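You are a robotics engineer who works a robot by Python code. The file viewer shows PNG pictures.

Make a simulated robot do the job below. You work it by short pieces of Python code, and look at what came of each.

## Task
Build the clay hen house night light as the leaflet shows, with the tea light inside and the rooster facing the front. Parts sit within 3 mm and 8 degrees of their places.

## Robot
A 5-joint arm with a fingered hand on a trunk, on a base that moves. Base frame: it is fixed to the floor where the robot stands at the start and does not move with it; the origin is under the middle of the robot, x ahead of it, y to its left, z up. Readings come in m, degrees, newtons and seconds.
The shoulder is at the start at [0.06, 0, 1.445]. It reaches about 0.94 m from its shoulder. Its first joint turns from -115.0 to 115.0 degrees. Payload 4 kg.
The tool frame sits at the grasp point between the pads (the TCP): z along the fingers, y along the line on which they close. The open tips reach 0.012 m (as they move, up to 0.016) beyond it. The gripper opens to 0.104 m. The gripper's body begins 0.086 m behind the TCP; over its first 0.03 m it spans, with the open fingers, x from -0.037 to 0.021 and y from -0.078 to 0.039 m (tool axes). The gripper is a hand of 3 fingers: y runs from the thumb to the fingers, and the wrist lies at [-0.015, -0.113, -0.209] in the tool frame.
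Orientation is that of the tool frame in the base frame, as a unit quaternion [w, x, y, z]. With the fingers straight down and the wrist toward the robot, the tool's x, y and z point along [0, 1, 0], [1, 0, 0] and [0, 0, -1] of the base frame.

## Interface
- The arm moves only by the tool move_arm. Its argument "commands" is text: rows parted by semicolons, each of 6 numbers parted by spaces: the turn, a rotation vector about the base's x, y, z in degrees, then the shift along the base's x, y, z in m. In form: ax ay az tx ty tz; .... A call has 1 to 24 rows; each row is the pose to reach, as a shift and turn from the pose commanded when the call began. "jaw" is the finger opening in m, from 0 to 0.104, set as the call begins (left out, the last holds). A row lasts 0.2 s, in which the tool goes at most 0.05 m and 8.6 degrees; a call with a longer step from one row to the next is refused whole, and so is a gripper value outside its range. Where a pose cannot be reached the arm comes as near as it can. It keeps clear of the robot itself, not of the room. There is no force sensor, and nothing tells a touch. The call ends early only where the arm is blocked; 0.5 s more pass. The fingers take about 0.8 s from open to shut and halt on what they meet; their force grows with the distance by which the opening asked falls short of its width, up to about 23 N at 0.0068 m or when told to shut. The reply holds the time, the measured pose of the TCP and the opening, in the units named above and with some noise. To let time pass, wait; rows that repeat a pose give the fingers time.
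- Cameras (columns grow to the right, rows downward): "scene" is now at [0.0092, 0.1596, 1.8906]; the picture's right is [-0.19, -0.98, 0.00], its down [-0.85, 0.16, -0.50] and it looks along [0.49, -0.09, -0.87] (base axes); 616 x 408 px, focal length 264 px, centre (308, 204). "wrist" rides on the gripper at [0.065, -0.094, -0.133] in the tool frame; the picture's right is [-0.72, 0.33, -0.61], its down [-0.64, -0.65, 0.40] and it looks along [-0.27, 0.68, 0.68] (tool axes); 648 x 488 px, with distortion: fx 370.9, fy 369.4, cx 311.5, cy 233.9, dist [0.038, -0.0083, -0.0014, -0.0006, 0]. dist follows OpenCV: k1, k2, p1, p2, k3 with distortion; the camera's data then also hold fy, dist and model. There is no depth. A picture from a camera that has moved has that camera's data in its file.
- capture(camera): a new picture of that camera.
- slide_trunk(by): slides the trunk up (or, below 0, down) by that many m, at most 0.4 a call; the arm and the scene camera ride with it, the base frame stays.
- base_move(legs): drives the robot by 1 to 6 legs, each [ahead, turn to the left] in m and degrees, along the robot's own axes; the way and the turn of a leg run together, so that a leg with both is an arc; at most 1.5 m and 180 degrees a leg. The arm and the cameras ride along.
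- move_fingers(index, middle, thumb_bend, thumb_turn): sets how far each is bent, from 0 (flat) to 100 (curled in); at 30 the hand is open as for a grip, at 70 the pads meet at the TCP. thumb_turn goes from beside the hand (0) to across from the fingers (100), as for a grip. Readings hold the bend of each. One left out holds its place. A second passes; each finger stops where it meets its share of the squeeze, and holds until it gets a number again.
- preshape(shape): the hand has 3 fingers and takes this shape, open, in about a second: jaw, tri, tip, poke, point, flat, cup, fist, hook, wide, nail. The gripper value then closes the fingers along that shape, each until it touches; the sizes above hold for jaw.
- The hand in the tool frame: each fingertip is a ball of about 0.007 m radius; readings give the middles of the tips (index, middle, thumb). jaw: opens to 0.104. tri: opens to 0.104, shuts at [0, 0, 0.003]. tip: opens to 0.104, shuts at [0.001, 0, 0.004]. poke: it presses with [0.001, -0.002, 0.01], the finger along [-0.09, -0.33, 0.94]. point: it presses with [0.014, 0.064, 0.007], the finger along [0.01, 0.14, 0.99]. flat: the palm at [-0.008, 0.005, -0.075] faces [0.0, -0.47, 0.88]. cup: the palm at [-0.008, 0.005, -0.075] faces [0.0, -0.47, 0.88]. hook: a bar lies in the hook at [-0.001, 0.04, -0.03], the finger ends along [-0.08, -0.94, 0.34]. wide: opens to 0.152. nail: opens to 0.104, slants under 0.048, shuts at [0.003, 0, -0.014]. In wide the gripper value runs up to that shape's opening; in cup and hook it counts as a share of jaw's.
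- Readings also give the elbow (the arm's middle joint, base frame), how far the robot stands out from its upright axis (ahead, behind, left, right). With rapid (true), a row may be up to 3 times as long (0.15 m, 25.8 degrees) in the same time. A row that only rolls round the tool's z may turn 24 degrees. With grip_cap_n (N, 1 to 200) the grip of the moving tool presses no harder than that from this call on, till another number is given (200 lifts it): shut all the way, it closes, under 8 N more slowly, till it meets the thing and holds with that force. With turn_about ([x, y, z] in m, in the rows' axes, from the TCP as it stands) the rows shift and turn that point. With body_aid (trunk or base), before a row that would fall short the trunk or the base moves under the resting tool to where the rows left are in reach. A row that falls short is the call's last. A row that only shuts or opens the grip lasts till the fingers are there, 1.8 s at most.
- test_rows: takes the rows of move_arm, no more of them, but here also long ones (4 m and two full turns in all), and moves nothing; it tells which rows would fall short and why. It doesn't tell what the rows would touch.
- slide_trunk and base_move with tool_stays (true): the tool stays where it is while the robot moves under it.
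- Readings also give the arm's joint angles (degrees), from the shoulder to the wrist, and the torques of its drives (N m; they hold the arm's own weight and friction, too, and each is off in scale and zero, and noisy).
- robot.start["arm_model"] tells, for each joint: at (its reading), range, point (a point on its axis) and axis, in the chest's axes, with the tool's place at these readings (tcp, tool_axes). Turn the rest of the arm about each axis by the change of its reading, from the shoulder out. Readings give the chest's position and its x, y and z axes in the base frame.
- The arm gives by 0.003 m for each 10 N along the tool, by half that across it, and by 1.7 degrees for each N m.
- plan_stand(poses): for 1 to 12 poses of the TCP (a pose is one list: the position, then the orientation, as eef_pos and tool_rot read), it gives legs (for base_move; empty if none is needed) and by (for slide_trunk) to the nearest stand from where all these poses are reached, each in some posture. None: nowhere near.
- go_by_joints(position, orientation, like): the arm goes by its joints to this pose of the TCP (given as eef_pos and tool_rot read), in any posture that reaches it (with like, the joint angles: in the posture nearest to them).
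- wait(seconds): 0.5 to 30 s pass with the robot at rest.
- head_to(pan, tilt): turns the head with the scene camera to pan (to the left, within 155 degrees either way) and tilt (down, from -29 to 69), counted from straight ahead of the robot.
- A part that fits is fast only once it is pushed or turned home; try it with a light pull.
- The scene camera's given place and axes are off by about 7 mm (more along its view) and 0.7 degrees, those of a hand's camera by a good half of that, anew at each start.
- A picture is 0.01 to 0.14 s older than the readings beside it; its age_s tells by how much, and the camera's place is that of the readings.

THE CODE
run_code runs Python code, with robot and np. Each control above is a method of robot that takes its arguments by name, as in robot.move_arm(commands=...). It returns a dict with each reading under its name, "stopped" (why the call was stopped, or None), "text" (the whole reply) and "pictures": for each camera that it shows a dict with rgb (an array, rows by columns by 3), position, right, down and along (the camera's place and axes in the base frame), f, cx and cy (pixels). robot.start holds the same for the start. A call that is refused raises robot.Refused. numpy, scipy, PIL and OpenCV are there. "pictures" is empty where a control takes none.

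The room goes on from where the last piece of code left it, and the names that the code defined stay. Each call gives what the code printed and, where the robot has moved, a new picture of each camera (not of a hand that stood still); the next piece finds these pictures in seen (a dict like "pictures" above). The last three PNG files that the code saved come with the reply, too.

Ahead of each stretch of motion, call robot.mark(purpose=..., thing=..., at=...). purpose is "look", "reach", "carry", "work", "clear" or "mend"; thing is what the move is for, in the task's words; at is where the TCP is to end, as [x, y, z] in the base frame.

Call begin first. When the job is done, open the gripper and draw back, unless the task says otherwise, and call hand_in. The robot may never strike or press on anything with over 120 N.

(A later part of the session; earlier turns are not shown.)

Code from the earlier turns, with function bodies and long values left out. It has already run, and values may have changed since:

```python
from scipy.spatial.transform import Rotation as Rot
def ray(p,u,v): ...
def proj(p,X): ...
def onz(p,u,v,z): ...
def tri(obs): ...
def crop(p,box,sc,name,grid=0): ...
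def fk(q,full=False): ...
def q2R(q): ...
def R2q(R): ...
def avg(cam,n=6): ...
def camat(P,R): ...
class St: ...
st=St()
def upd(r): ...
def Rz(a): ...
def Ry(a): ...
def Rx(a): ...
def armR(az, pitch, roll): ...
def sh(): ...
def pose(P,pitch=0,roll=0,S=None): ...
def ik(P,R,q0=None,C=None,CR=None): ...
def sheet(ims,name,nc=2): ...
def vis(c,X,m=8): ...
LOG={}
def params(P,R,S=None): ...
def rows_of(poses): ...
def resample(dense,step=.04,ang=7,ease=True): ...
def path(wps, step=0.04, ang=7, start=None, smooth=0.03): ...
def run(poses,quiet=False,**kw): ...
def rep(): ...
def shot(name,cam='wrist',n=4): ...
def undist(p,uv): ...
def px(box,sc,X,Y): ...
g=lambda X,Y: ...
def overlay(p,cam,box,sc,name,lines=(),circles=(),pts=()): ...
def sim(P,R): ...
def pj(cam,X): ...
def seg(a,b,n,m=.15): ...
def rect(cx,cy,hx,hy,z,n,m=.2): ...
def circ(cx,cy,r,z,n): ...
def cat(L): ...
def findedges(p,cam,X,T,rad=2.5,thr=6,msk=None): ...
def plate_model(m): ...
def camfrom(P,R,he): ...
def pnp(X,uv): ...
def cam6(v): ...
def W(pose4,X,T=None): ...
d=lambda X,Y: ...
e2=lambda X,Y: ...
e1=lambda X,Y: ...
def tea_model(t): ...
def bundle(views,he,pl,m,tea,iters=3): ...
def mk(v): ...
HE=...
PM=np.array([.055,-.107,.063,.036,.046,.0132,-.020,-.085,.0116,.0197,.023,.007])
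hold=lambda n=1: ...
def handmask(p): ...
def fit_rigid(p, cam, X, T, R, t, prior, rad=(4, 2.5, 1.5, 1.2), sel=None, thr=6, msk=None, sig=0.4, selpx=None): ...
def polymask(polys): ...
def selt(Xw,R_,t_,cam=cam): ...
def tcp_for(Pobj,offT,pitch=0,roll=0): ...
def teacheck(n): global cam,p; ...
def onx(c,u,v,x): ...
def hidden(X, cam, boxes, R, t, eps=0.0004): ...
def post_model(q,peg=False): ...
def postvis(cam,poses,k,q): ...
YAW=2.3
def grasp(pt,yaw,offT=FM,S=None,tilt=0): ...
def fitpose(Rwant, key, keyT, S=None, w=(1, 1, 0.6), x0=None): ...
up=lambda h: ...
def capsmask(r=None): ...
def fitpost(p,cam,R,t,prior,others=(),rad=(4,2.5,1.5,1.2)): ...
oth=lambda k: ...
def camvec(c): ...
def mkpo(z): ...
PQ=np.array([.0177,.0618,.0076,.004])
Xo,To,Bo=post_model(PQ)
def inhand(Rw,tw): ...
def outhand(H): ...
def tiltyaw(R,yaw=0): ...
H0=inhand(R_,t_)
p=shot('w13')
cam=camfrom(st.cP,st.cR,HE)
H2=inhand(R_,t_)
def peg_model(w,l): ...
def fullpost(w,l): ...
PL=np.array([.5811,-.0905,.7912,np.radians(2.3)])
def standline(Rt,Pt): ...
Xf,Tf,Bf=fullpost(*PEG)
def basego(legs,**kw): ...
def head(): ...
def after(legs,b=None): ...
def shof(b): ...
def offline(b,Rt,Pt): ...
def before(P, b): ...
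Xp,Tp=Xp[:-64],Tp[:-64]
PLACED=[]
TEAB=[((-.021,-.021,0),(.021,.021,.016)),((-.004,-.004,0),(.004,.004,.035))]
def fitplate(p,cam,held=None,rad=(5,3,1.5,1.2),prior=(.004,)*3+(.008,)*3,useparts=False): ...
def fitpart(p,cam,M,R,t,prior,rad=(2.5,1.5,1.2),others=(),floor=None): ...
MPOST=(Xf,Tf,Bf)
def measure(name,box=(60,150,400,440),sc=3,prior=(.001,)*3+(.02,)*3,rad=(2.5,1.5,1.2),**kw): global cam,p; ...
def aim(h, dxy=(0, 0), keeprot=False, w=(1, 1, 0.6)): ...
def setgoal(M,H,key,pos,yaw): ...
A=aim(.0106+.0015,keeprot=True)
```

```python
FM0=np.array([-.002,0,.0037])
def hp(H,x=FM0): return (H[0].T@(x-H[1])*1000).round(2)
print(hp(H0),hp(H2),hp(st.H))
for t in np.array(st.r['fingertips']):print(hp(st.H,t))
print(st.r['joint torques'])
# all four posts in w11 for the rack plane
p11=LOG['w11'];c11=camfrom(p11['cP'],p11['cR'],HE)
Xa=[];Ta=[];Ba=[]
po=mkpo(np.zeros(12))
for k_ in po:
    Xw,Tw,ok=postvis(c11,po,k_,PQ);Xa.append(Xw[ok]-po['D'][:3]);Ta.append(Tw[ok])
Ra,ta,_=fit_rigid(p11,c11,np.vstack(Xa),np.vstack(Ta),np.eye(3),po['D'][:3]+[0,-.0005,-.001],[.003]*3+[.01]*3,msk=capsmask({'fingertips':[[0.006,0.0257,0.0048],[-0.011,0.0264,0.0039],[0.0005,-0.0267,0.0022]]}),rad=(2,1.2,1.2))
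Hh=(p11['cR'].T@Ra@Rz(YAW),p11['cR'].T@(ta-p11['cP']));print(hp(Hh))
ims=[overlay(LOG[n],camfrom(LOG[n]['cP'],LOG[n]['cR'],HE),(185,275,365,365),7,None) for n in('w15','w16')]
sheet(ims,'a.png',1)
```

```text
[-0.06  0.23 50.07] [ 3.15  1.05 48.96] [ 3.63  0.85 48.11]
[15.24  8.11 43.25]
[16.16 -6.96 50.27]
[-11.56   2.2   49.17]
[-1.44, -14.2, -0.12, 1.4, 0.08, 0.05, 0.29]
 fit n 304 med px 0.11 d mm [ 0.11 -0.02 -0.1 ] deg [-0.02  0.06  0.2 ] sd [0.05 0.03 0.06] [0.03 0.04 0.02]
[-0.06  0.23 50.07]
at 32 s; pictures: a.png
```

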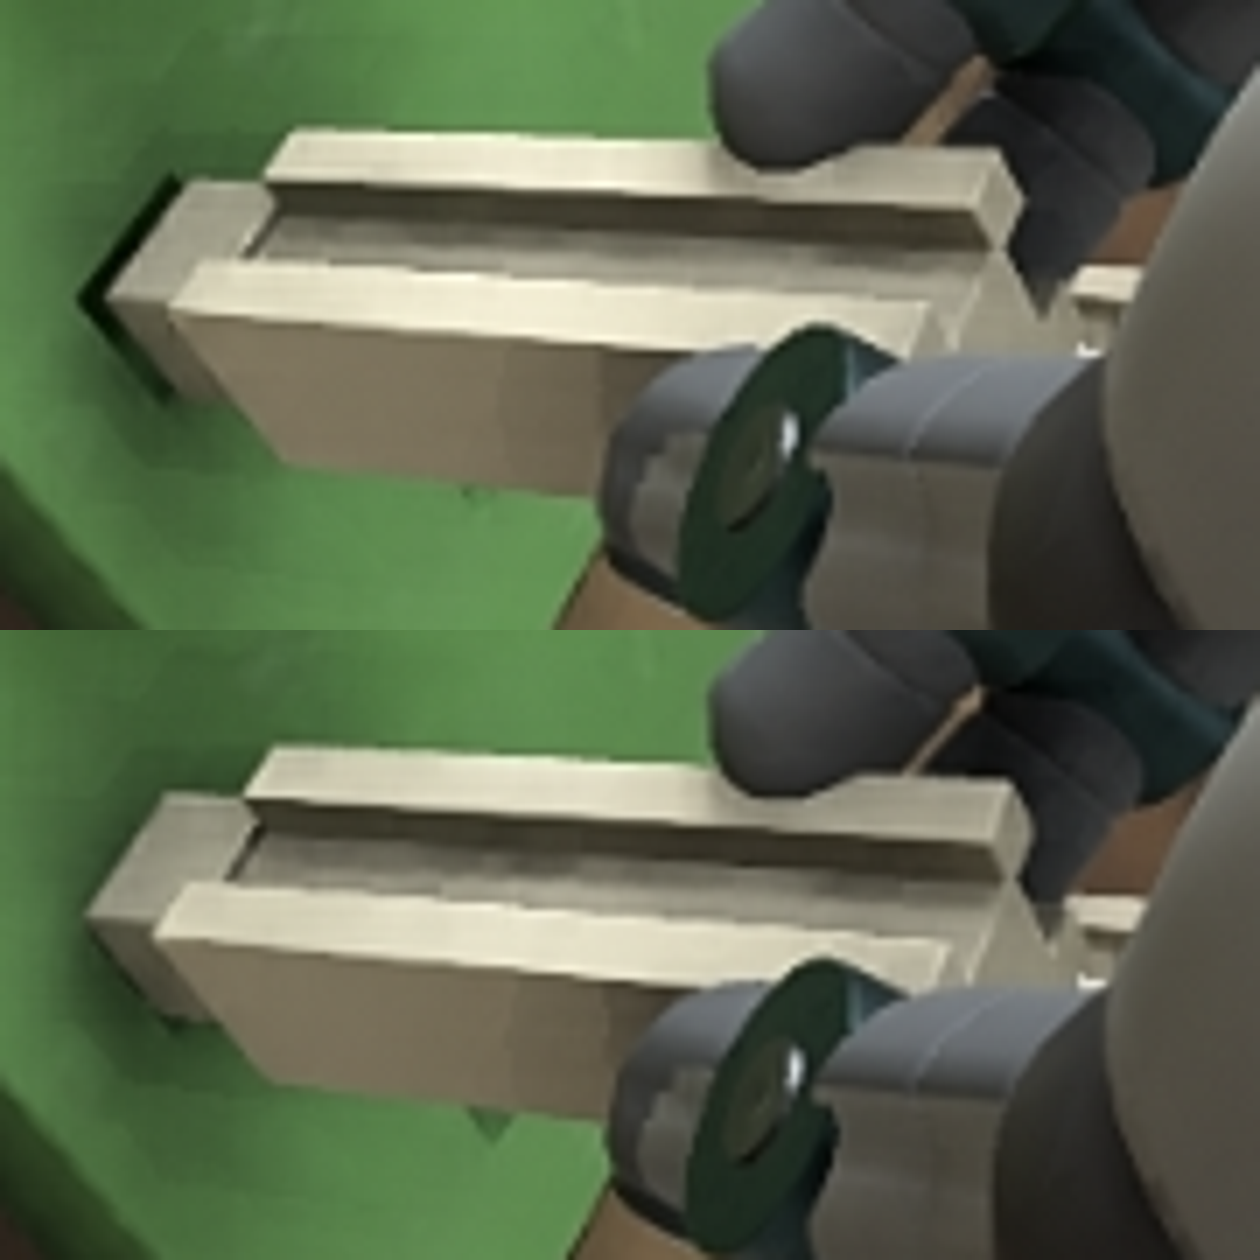

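```python
p12=LOG['w12'];c12=camfrom(p12['cP'],p12['cR'],HE);mk12=capsmask()
Xa=[];Ta=[]
for k_ in 'ABC':
    Xw,Tw,ok=postvis(c12,po,k_,PQ);Xa.append(Xw[ok]-po['D'][:3]);Ta.append(Tw[ok])
Rb,tb,_=fit_rigid(p12,c12,np.vstack(Xa),np.vstack(Ta),Ra,ta,[.003]*3+[.01]*3,msk=mk12,rad=(2,1.2,1.2))
R2,t2,P2=fitpart(p12,c12,(Xo,To,Bo),p12['cR']@H2[0],p12['cP']+p12['cR']@H2[1],[.002]*3+[.03]*3)
print('in rack',(t2-tb)*1000,tiltyaw(Rb.T@R2,YAW))
im=overlay(p12,c12,(195,275,345,355),8,None,pts=P2)
p13=LOG['w13'];c13=camfrom(p13['cP'],p13['cR'],HE)
R3,t3,P3=fitpart(p13,c13,MPOST,p13['cR']@H2[0],p13['cP']+p13['cR']@H2[1],[.002]*3+[.03]*3)
sheet([im,overlay(p13,c13,(195,275,345,355),8,None,pts=P3)],'a.png',1)
```

```text
fit n 216 med px 0.10 d mm [ 0.33 -0.58  0.3 ] deg [ 0.05  0.05 -0.04] sd [0.08 0.05 0.1 ] [0.05 0.04 0.02]
 fit n 62 med px 0.09 d mm [ 0.33 -0.18  0.2 ] deg [-0.32 -1.39  0.94] sd [0.22 0.28 0.35] [0.27 0.22 0.29]
in rack [-0.6016 -0.1083  0.8998] [ 0.11 -4.49 -1.34]
 fit n 82 med px 0.10 d mm [-0.17  0.23  0.27] deg [-0.04 -0.11 -0.08] sd [0.23 0.28 0.35] [0.23 0.2  0.28]
at 32 s; pictures: a.png
```

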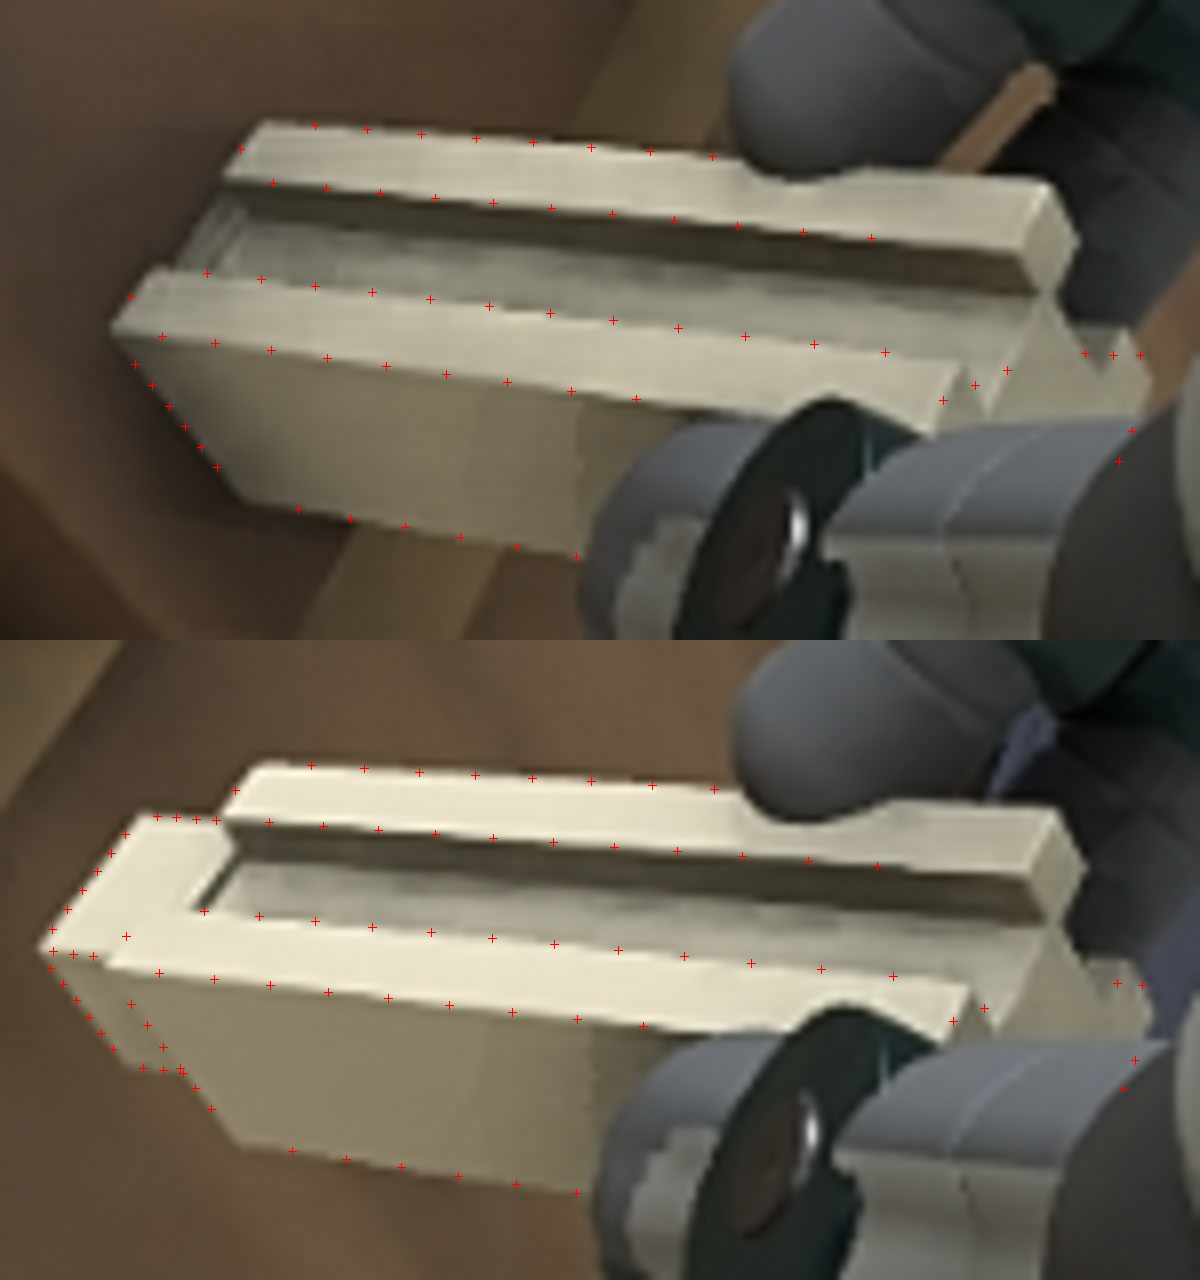

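```python
robot.mark(purpose='mend',thing='post for the front right corner',at=list(st.cP+up(.0045)))
pi,ro=params(st.cP,st.cR)[:2]
st.tp=st.tp-[-.00026,.00118,-.00372]
r=run([pose(st.cP+[0,-.0012,.0025],pi,ro),pose(st.cP+[.0002,-.002,.0046],pi,ro)]);print(r['joint torques'])
k=measure('w17',box=(170,270,350,360),sc=7);print(hp(st.H))
```

```text
t 32.6 P [ 0.549  -0.1327  0.8559] err mm [-1.0242  1.3072  0.1825] rot [-0.03  0.34  0.09] w 0.0102 q [ 67.7  89.8 102.  -54.1 -41.4] chest 1.4445
[-0.55, -18.12, -0.09, 0.2, 0.02, -0.67, 0.19]
 fit n 112 med px 0.17 d mm [ 0.27 -0.16  0.22] deg [ 0.01 -0.07 -0.11] sd [0.12 0.05 0.15] [0.08 0.08 0.06]
 fit n 81 med px 0.13 d mm [-0.06 -0.37 -0.46] deg [-0.41  0.37 -0.33] sd [0.22 0.27 0.36] [0.27 0.23 0.29]
w17 key off mm [-1.3   0.84 12.02] turn [1.72 1.4  1.43]
[ 3.37  0.94 48.58]
at 33 s; pictures: scene, wrist, a.png
```

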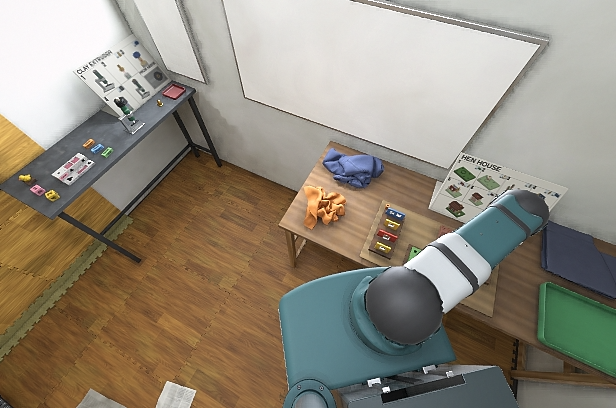

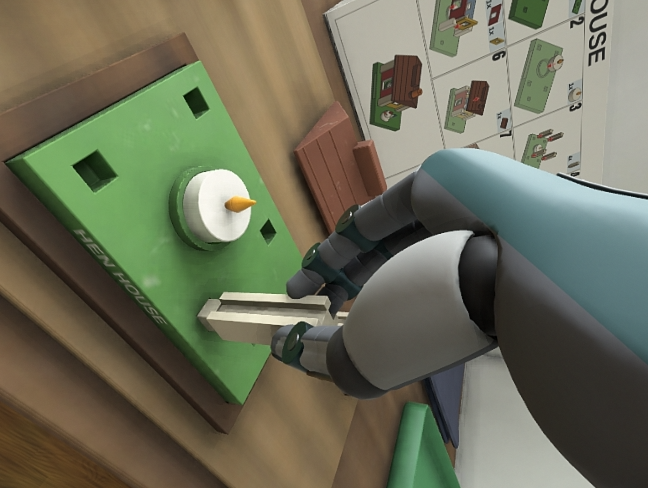

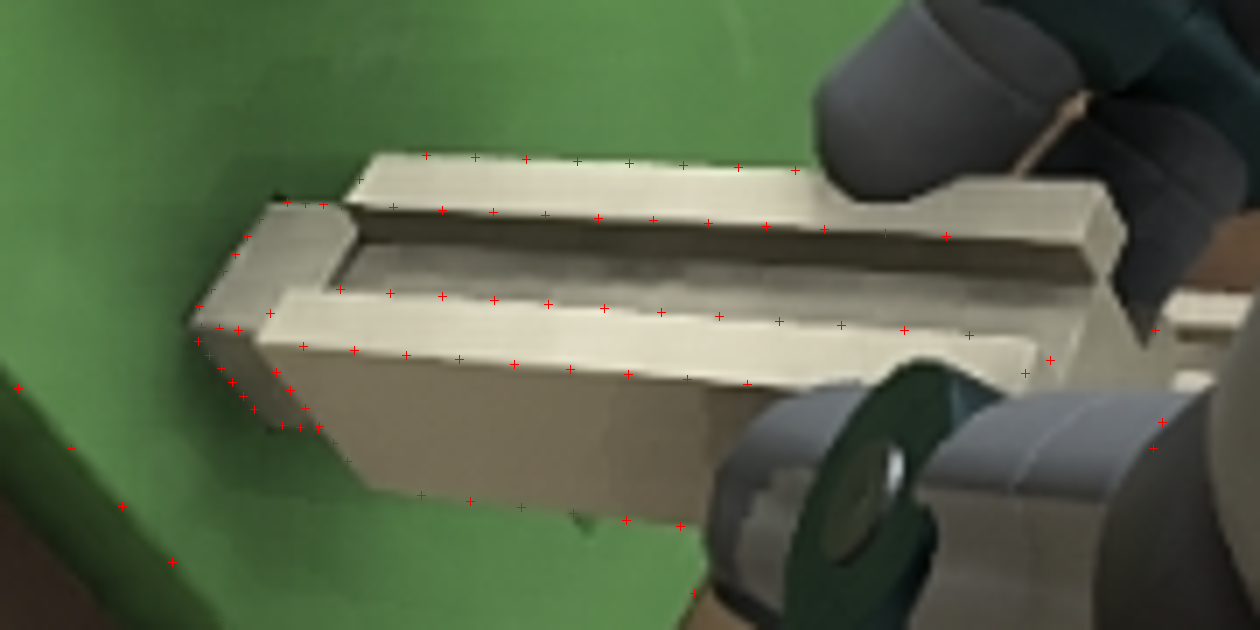

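```python
P1=st.cP+[.0008,-.0002,0]
r=run([pose(P1,pi,ro),pose(P1+up(-.0008),pi,ro),pose(P1+up(-.0025),pi,ro)]);print(r['joint torques'])
k=measure('w18',box=(170,270,350,360),sc=7);print(hp(st.H))
```

```text
t 33.6 P [ 0.55   -0.1335  0.854 ] err mm [-0.8242  0.7072  0.7825] rot [0.07 0.28 0.21] w 0.0103 q [ 67.8  90.1 101.5 -54.  -41.4] chest 1.4446
[-0.03, -17.15, -0.35, 0.24, 0.02, -0.66, 0.15]
 fit n 111 med px 0.16 d mm [ 0.02  0.34 -0.98] deg [ 0.01 -0.01 -0.  ] sd [0.11 0.04 0.15] [0.08 0.08 0.05]
 fit n 68 med px 0.13 d mm [ 0.43 -0.72 -0.17] deg [-1.02 -0.49 -0.78] sd [0.2  0.26 0.34] [0.28 0.25 0.29]
w18 key off mm [-0.05 -0.64 10.34] turn [0.68 0.96 0.62]
[ 3.34  0.85 48.73]
at 34 s; pictures: scene, wrist, a.png
```

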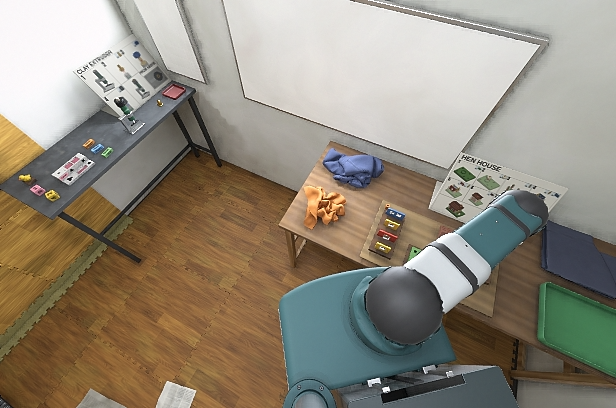

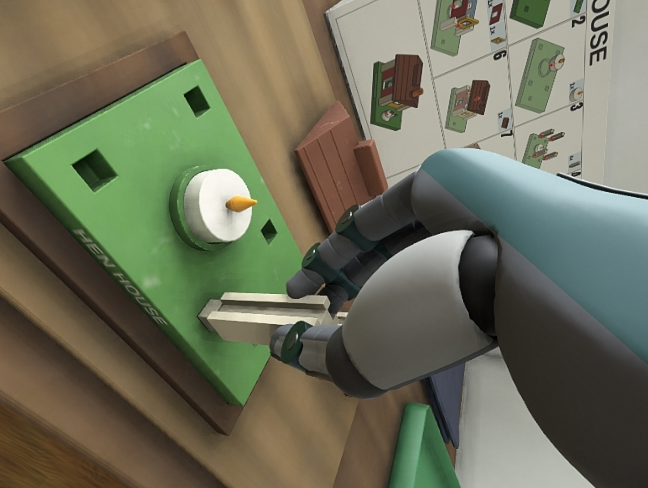

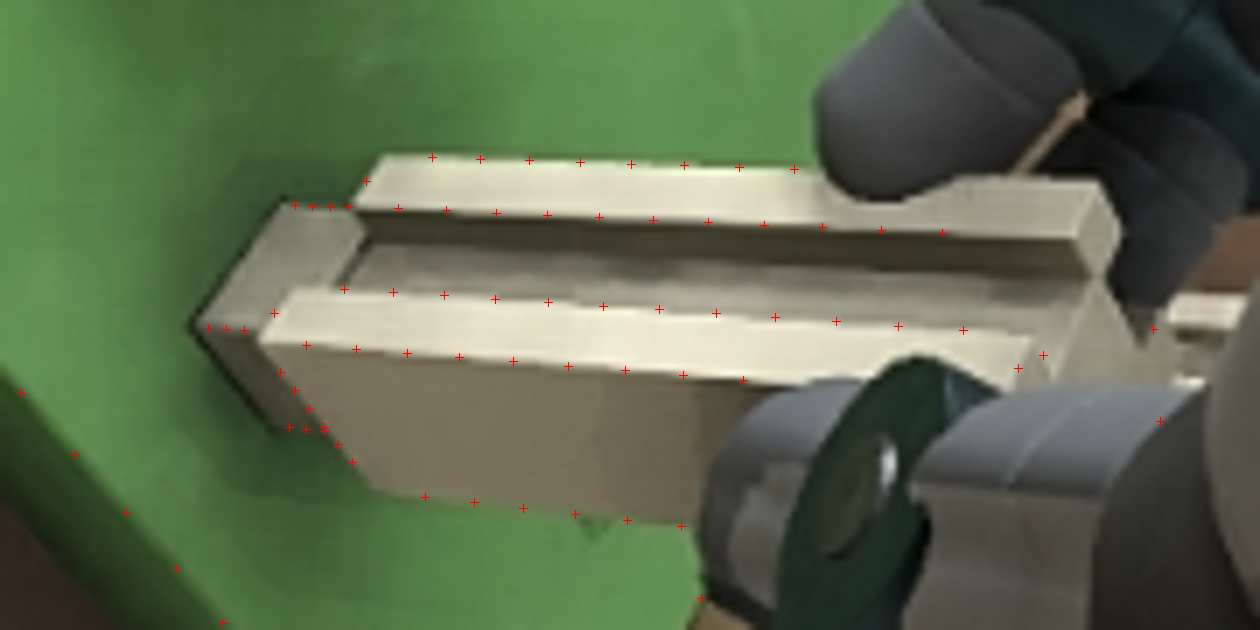

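```python
robot.mark(purpose='carry',thing='post for the front right corner',at=list(st.cP+up(-.011)))
P1=st.cP+[0,.0003,0]
r=run([pose(P1+up(-.0015),pi,ro),pose(P1+up(-.004),pi,ro)]);print(r['joint torques'])
k=measure('w19',box=(170,270,350,360),sc=7);print(hp(st.H))
```

```text
t 34.3 P [ 0.5488 -0.1331  0.8474] err mm [-2.0242  0.8072 -1.8175] rot [0.14 0.22 0.27] w 0.0103 q [ 67.6  90.8 100.7 -53.9 -41.3] chest 1.4446
[-0.63, -17.6, 0.12, 0.21, -0.01, -0.83, 0.2]
 fit n 113 med px 0.17 d mm [-0.6  -0.39  0.51] deg [-0.    0.02  0.04] sd [0.12 0.04 0.15] [0.08 0.08 0.05]
 fit n 60 med px 0.12 d mm [-0.06 -0.65 -0.01] deg [-0.87 -0.12 -0.38] sd [0.19 0.26 0.33] [0.33 0.3  0.29]
w19 key off mm [ 0.48 -0.74  5.8 ] turn [-0.19  0.85  0.23]
[ 3.5   0.79 48.75]
at 34 s; pictures: scene, wrist, a.png
```

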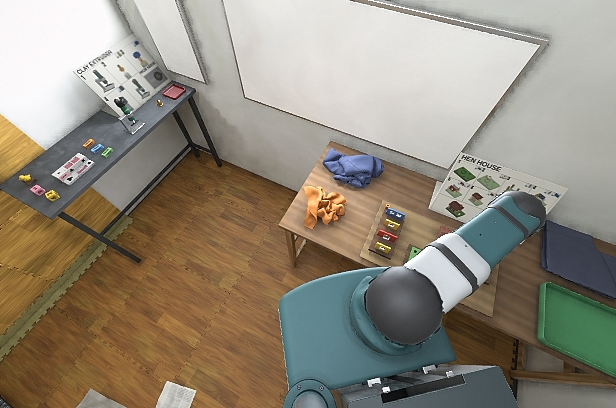

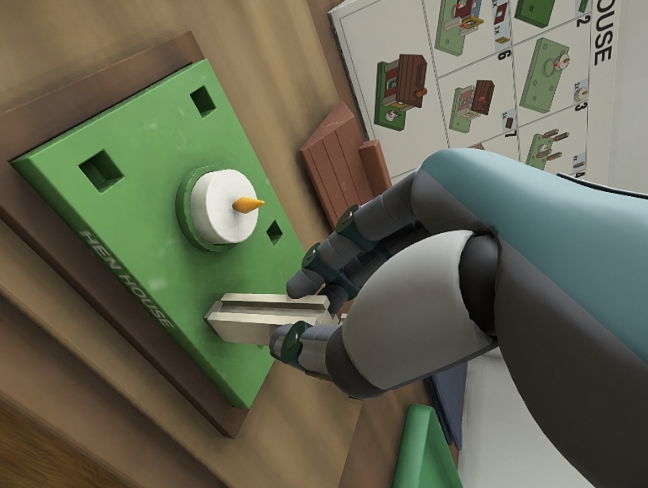

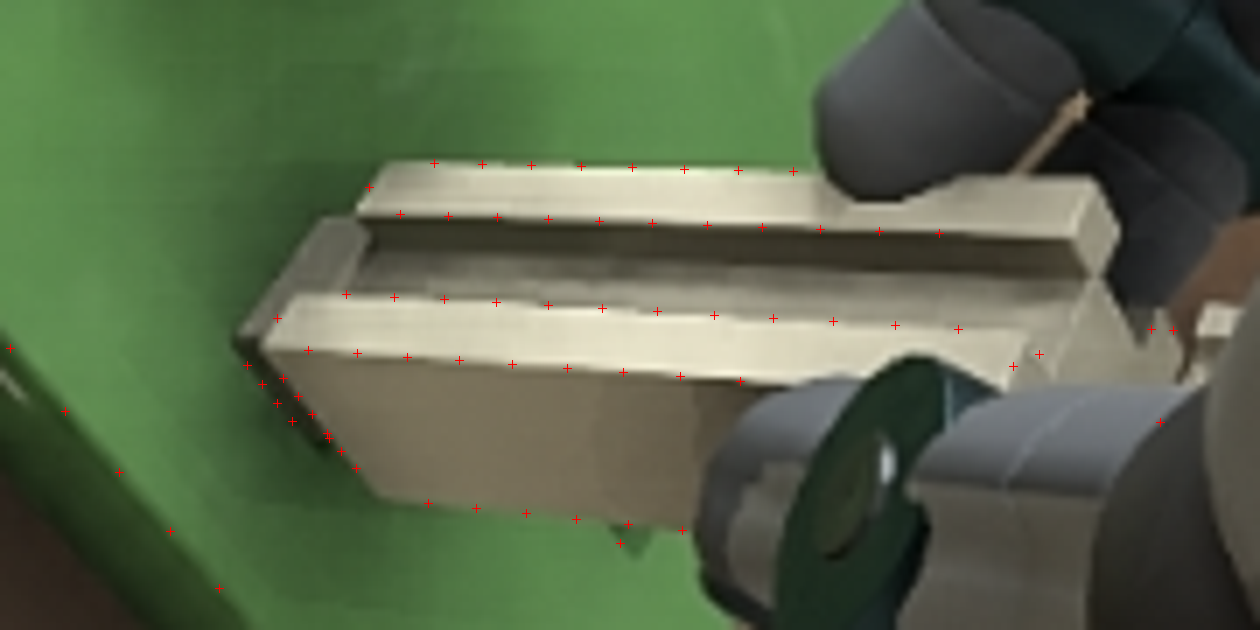

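```python
robot.mark(purpose='work',thing='post for the front right corner',at=list(st.cP+up(-.006)))
P1=st.cP+[0,.0003,0];Rp0,tp0=st.Rp.copy(),st.tp.copy()
r=run([pose(P1+up(-.003),pi,ro),pose(P1+up(-.0065),pi,ro),pose(P1+up(-.0095),pi,ro)]);print(r['joint torques'])
k=measure('w20',box=(170,270,350,360),sc=7);print(hp(st.H))
```

```text
t 35.3 P [ 0.5494 -0.132   0.8419] err mm [-1.4242  1.6072  2.1825] rot [0.08 0.16 0.33] w 0.0104 q [ 67.7  92.   99.4 -54.  -41.4] chest 1.4441
[-1.14, -14.68, -0.27, 0.73, 0.06, -0.06, 0.35]
 fit n 105 med px 0.21 d mm [ 0.63  0.49 -3.08] deg [ 0.02  0.21 -0.07] sd [0.13 0.05 0.17] [0.08 0.09 0.06]
 fit n 53 med px 0.13 d mm [0.07 0.46 0.59] deg [ 0.63 -0.25 -0.08] sd [0.34 0.42 0.34] [0.44 0.37 0.31]
w20 key off mm [ 0.06 -0.36 -0.14] turn [0.41 0.37 0.26]
[ 3.65  0.87 48.13]
at 35 s; pictures: scene, wrist, a.png
```

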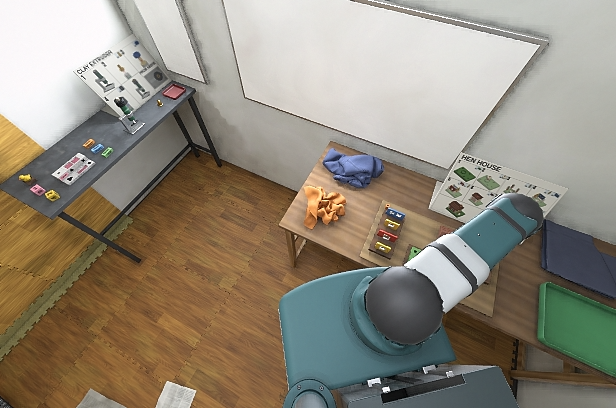

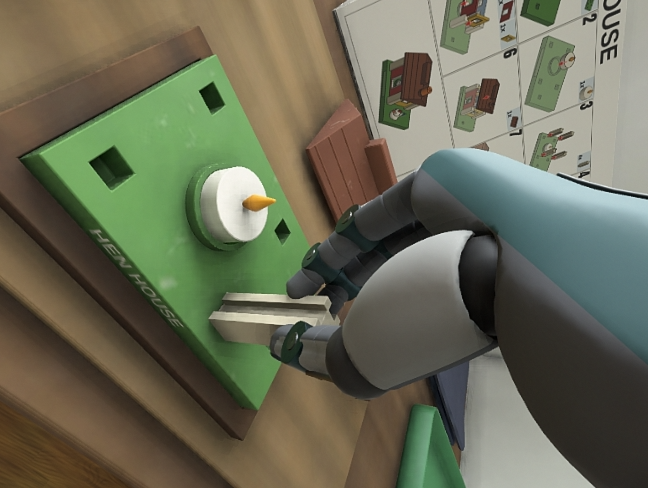

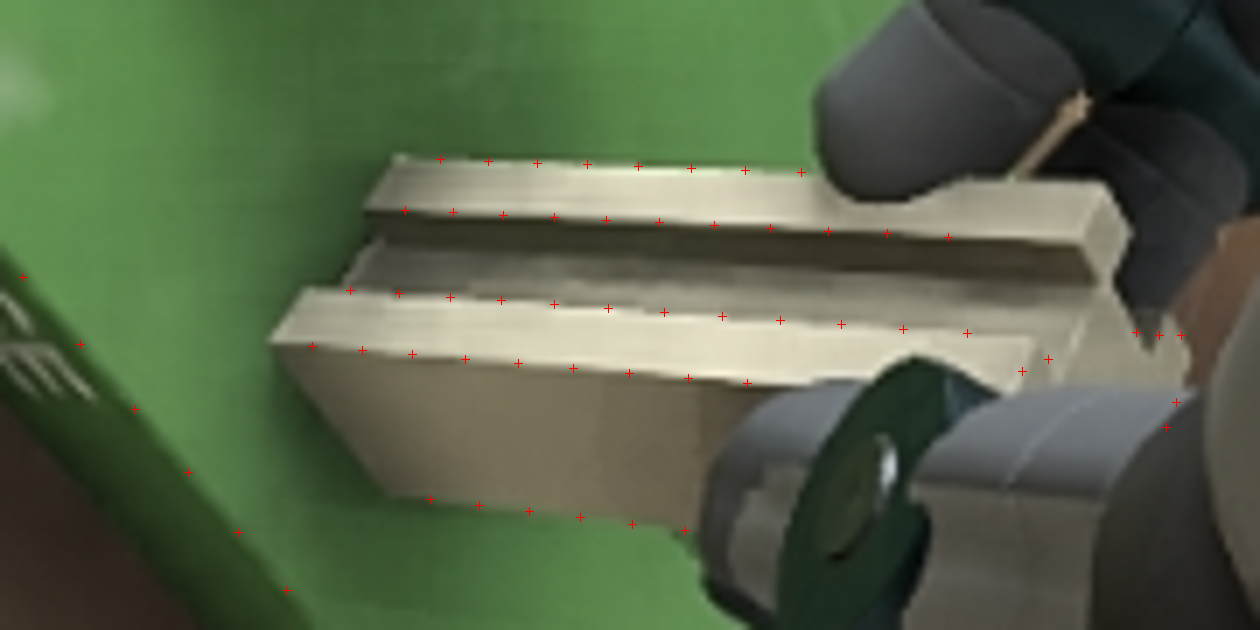

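```python
st.Rp,st.tp=Rp0,tp0
Pseat=st.cP.copy()
r=run([pose(Pseat+up(.003),pi,ro),pose(Pseat+up(.0058),pi,ro)]);print(r['joint torques'])
k=measure('w21',box=(170,270,350,360),sc=7);print(hp(st.H))
```

```text
t 36.0 P [ 0.5491 -0.1317  0.8469] err mm [-1.7242  1.9072  1.3825] rot [0.14 0.22 0.11] w 0.0103 q [ 67.6  91.4 100.2 -53.9 -41.3] chest 1.4439
[-0.68, -17.75, -0.16, 0.6, 0.05, -0.66, 0.18]
 fit n 107 med px 0.16 d mm [-0.01  0.01 -0.46] deg [-0.02  0.07  0.12] sd [0.12 0.04 0.16] [0.08 0.08 0.06]
 fit n 59 med px 0.12 d mm [-0.01 -0.92 -0.56] deg [-1.17  0.12 -0.28] sd [0.2  0.26 0.33] [0.29 0.25 0.3 ]
w21 key off mm [ 0.48 -0.92  2.54] turn [-0.71  0.67 -0.08]
[ 3.54  0.82 48.72]
at 36 s; pictures: scene, wrist, a.png
```

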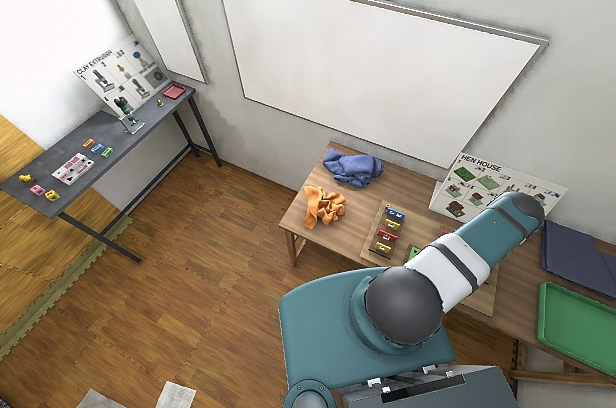

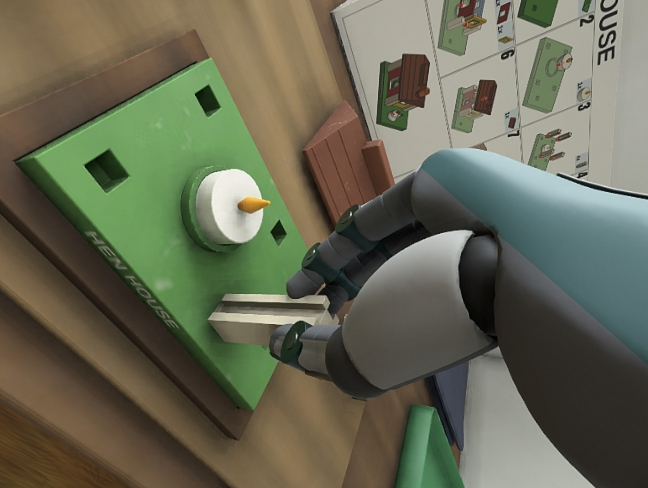

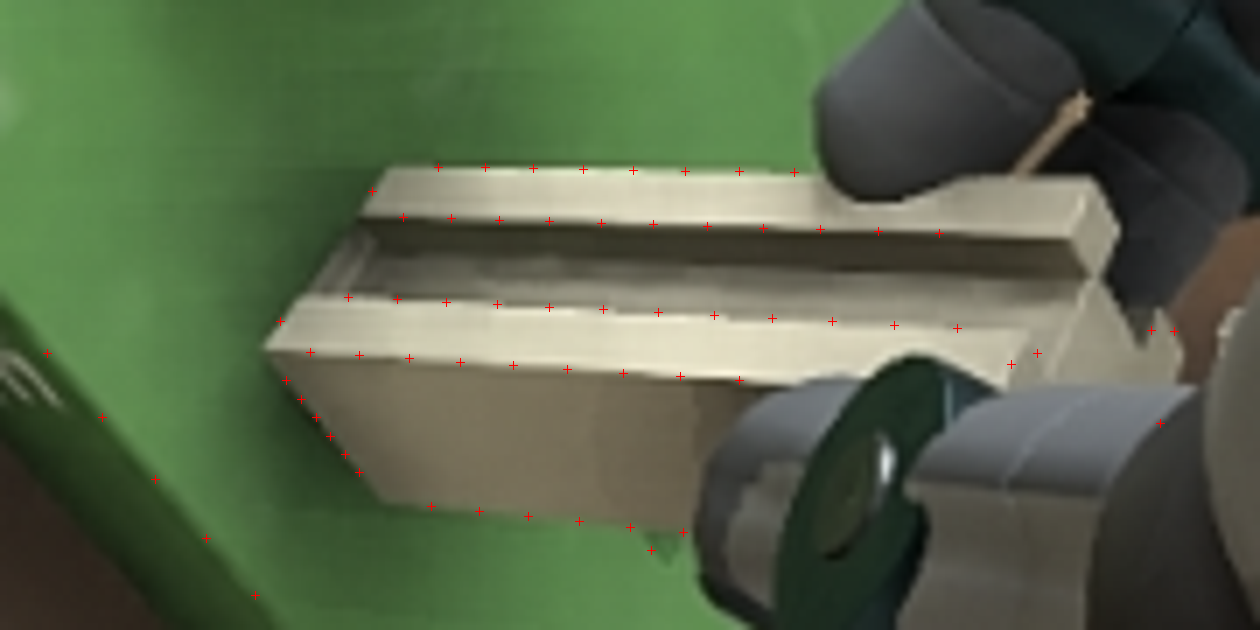

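```python
r=run([pose(Pseat+[-.0002,.0003,.003],pi,ro),pose(Pseat+[-.0002,.0003,.0015],pi,ro)])
robot.mark(purpose='clear',thing='post for the front right corner',at=list(st.cP+up(.05)))
r=run(hold(2),jaw=.038);print(r['fingertips'])
st.H=inhand(st.Rp,st.tp+st.Rp@[-.036,-.046,0]);st.M=(Xo,To,Bo)
k=measure('w22',box=(170,270,350,360),sc=7,prior=(.002,)*3+(.02,)*3,rad=(4,2.5,1.5,1.2));print(hp(st.H))
```

```text
t 36.7 P [ 0.5502 -0.1328  0.8431] err mm [-0.4242  0.5072  1.8825] rot [0.08 0.16 0.18] w 0.0103 q [ 67.6  92.   99.5 -54.  -41.3] chest 1.4441
t 38.1 P [ 0.5498 -0.1319  0.8412] err mm [-0.8242  1.4072 -0.0175] rot [0.16 0.24 0.16] w 0.038 q [ 67.6  92.1  99.4 -53.9 -41.3] chest 1.444
[[0.0056, 0.027, 0.0043], [-0.0094, 0.0263, 0.0042], [-0.0008, -0.0273, 0.0033]]
 fit n 103 med px 0.20 d mm [-0.32 -0.11  0.9 ] deg [-0.09  0.57 -0.07] sd [0.14 0.05 0.18] [0.08 0.1  0.05]
 fit n 68 med px 0.12 d mm [ 0.47 -0.47 -0.25] deg [0.56 0.02 0.24] sd [0.39 0.48 0.33] [0.39 0.31 0.29]
w22 key off mm [ 0.95 -0.31 -1.56] turn [ 0.63 -0.58  0.31]
[ 4.09  1.89 47.13]
at 38 s; pictures: scene, wrist, a.png
```

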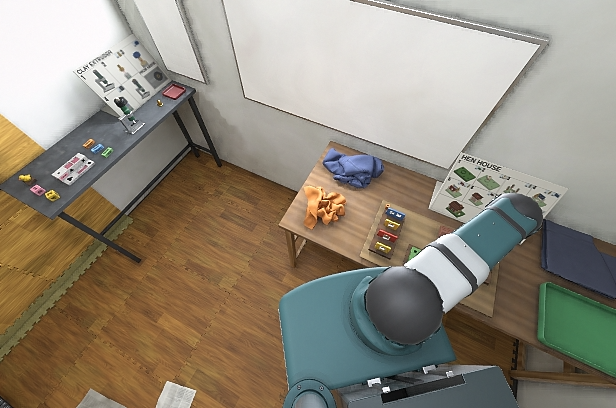

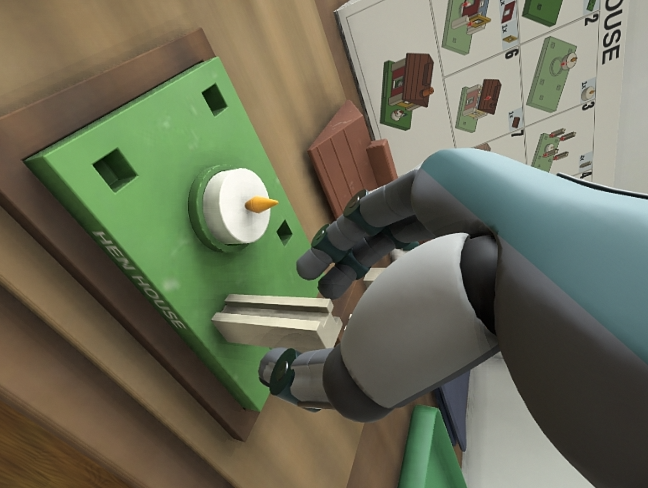

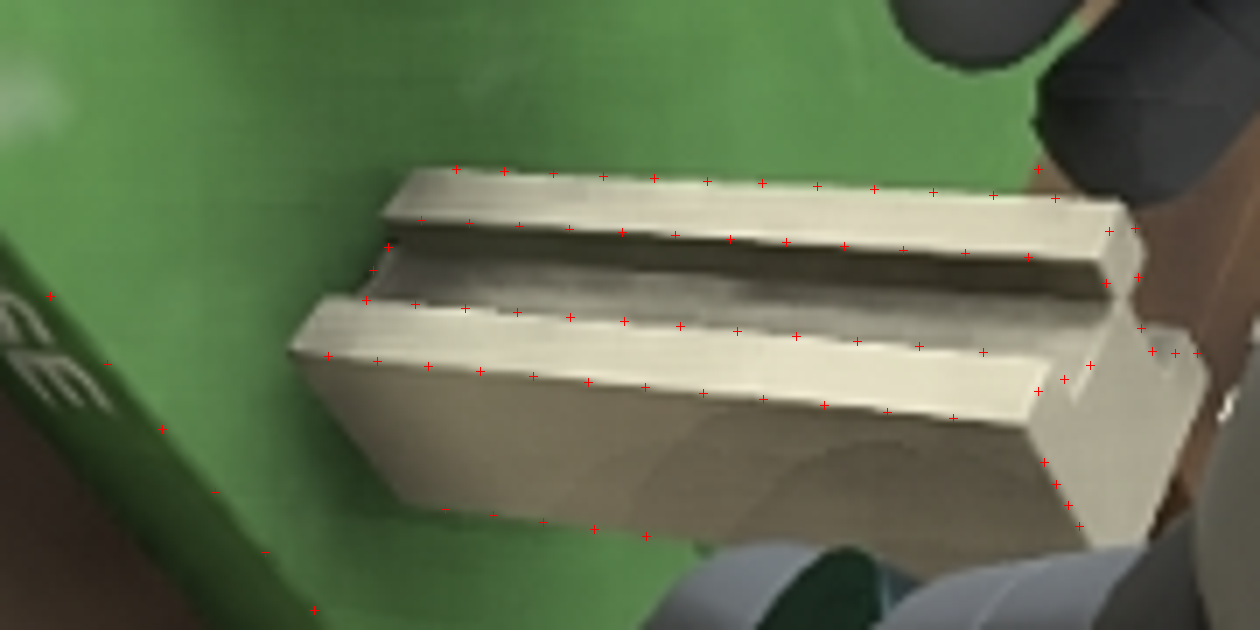

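```python
def resid(p,cam,X,T,R,t,sel,rad=1.5):
    Xw=X@R.T+t;uv,n,ok=findedges(p,cam,Xw,T@R.T,rad=rad,msk=capsmask());ok&=sel
    return ((uv-pj(cam,Xw))*n).sum(1),ok,uv
e_,ok,uv=resid(p,cam,Xp,Tp,st.Rp,st.tp,np.ones(len(Xp),bool))
names=['back','right','front','left']
for i in range(4):print(names[i],np.where(ok[24*i:24*i+24],e_[24*i:24*i+24],np.nan).round(1))
for i in range(5):print('sock',i,np.where(ok[96+16*i:112+16*i],e_[96+16*i:112+16*i],np.nan).round(1))
overlay(p,cam,(10,40,330,430),4,'a.png',pts=(Xp@st.Rp.T+st.tp)[ok])
R5,t5,P5=fitpart(p,cam,(Xo,To,Bo),st.Rp,st.tp+st.Rp@[-.036,-.046,0],(.002,)*3+(.02,)*3,rad=(3,2,1.2,1.2));print((st.Rp.T@(t5-st.tp)-[-.036,-.046,0])*1000,tiltyaw(st.Rp.T@R5))
overlay(p,cam,(170,270,350,360),7,'b.png',pts=P5)
```

```text
back [-0.1 -0.2 -0.2 -0.2 -0.1 -0.1 -0.1 -0.1 -0.  -0.1 -0.  -0.1 -0.1  0.1 -0.1 -0.2 -0.3  0.1 -0.   nan  nan  nan  nan  nan]
right [nan nan nan 0.6 nan nan nan 1.  nan nan nan nan nan nan nan nan nan nan nan nan nan nan nan nan]
front [ 0.1 -0.1 -0.3 -0.3 -0.  -0.5 -0.5  0.8 -0.3  0.4 -0.1  0.   0.3  0.3  0.4  0.1  0.4  0.5  0.6  0.6  0.6  0.6  0.7  0.7]
left [ 0.2  0.2  0.2  0.1  0.2  0.   0.   0.  -0.1 -0.2 -0.1 -0.1 -0.1 -0.3 -0.3 -0.2 -0.4 -0.3 -0.3 -0.3  0.1  0.7  1.4  nan]
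sock 0 [nan nan nan 1.6 nan nan nan nan nan nan nan nan nan 0.1 0.4 0.1]
sock 1 [ 0.6  0.6  0.5  0.5  nan  nan -0.1  0.2 -1.  -1.  -1.1 -1.1  nan  nan  nan  nan]
sock 2 [ 0.2  0.2  0.1  0.1 -0.1 -0.1 -0.   0.1 -0.4 -0.2 -0.3 -0.4  0.4  0.5  0.4  0.4]
sock 3 [-0.1 -0.  -0.1 -0.1  nan  nan  nan  nan -0.3 -0.4 -0.4 -0.4  nan  nan  nan  nan]
sock 4 [ nan  nan  nan  nan  nan  nan  nan  nan  nan  nan  nan  nan  nan  nan -0.9  0.4]
 fit n 76 med px 0.13 d mm [ 1.28 -0.96 -1.54] deg [ 0.16 -0.94  0.27] sd [0.21 0.26 0.33] [0.23 0.19 0.27]
[ 1.2575 -0.9928 -1.533 ] [ 0.13 -0.94  0.26]
at 38 s; pictures: a.png, b.png
```

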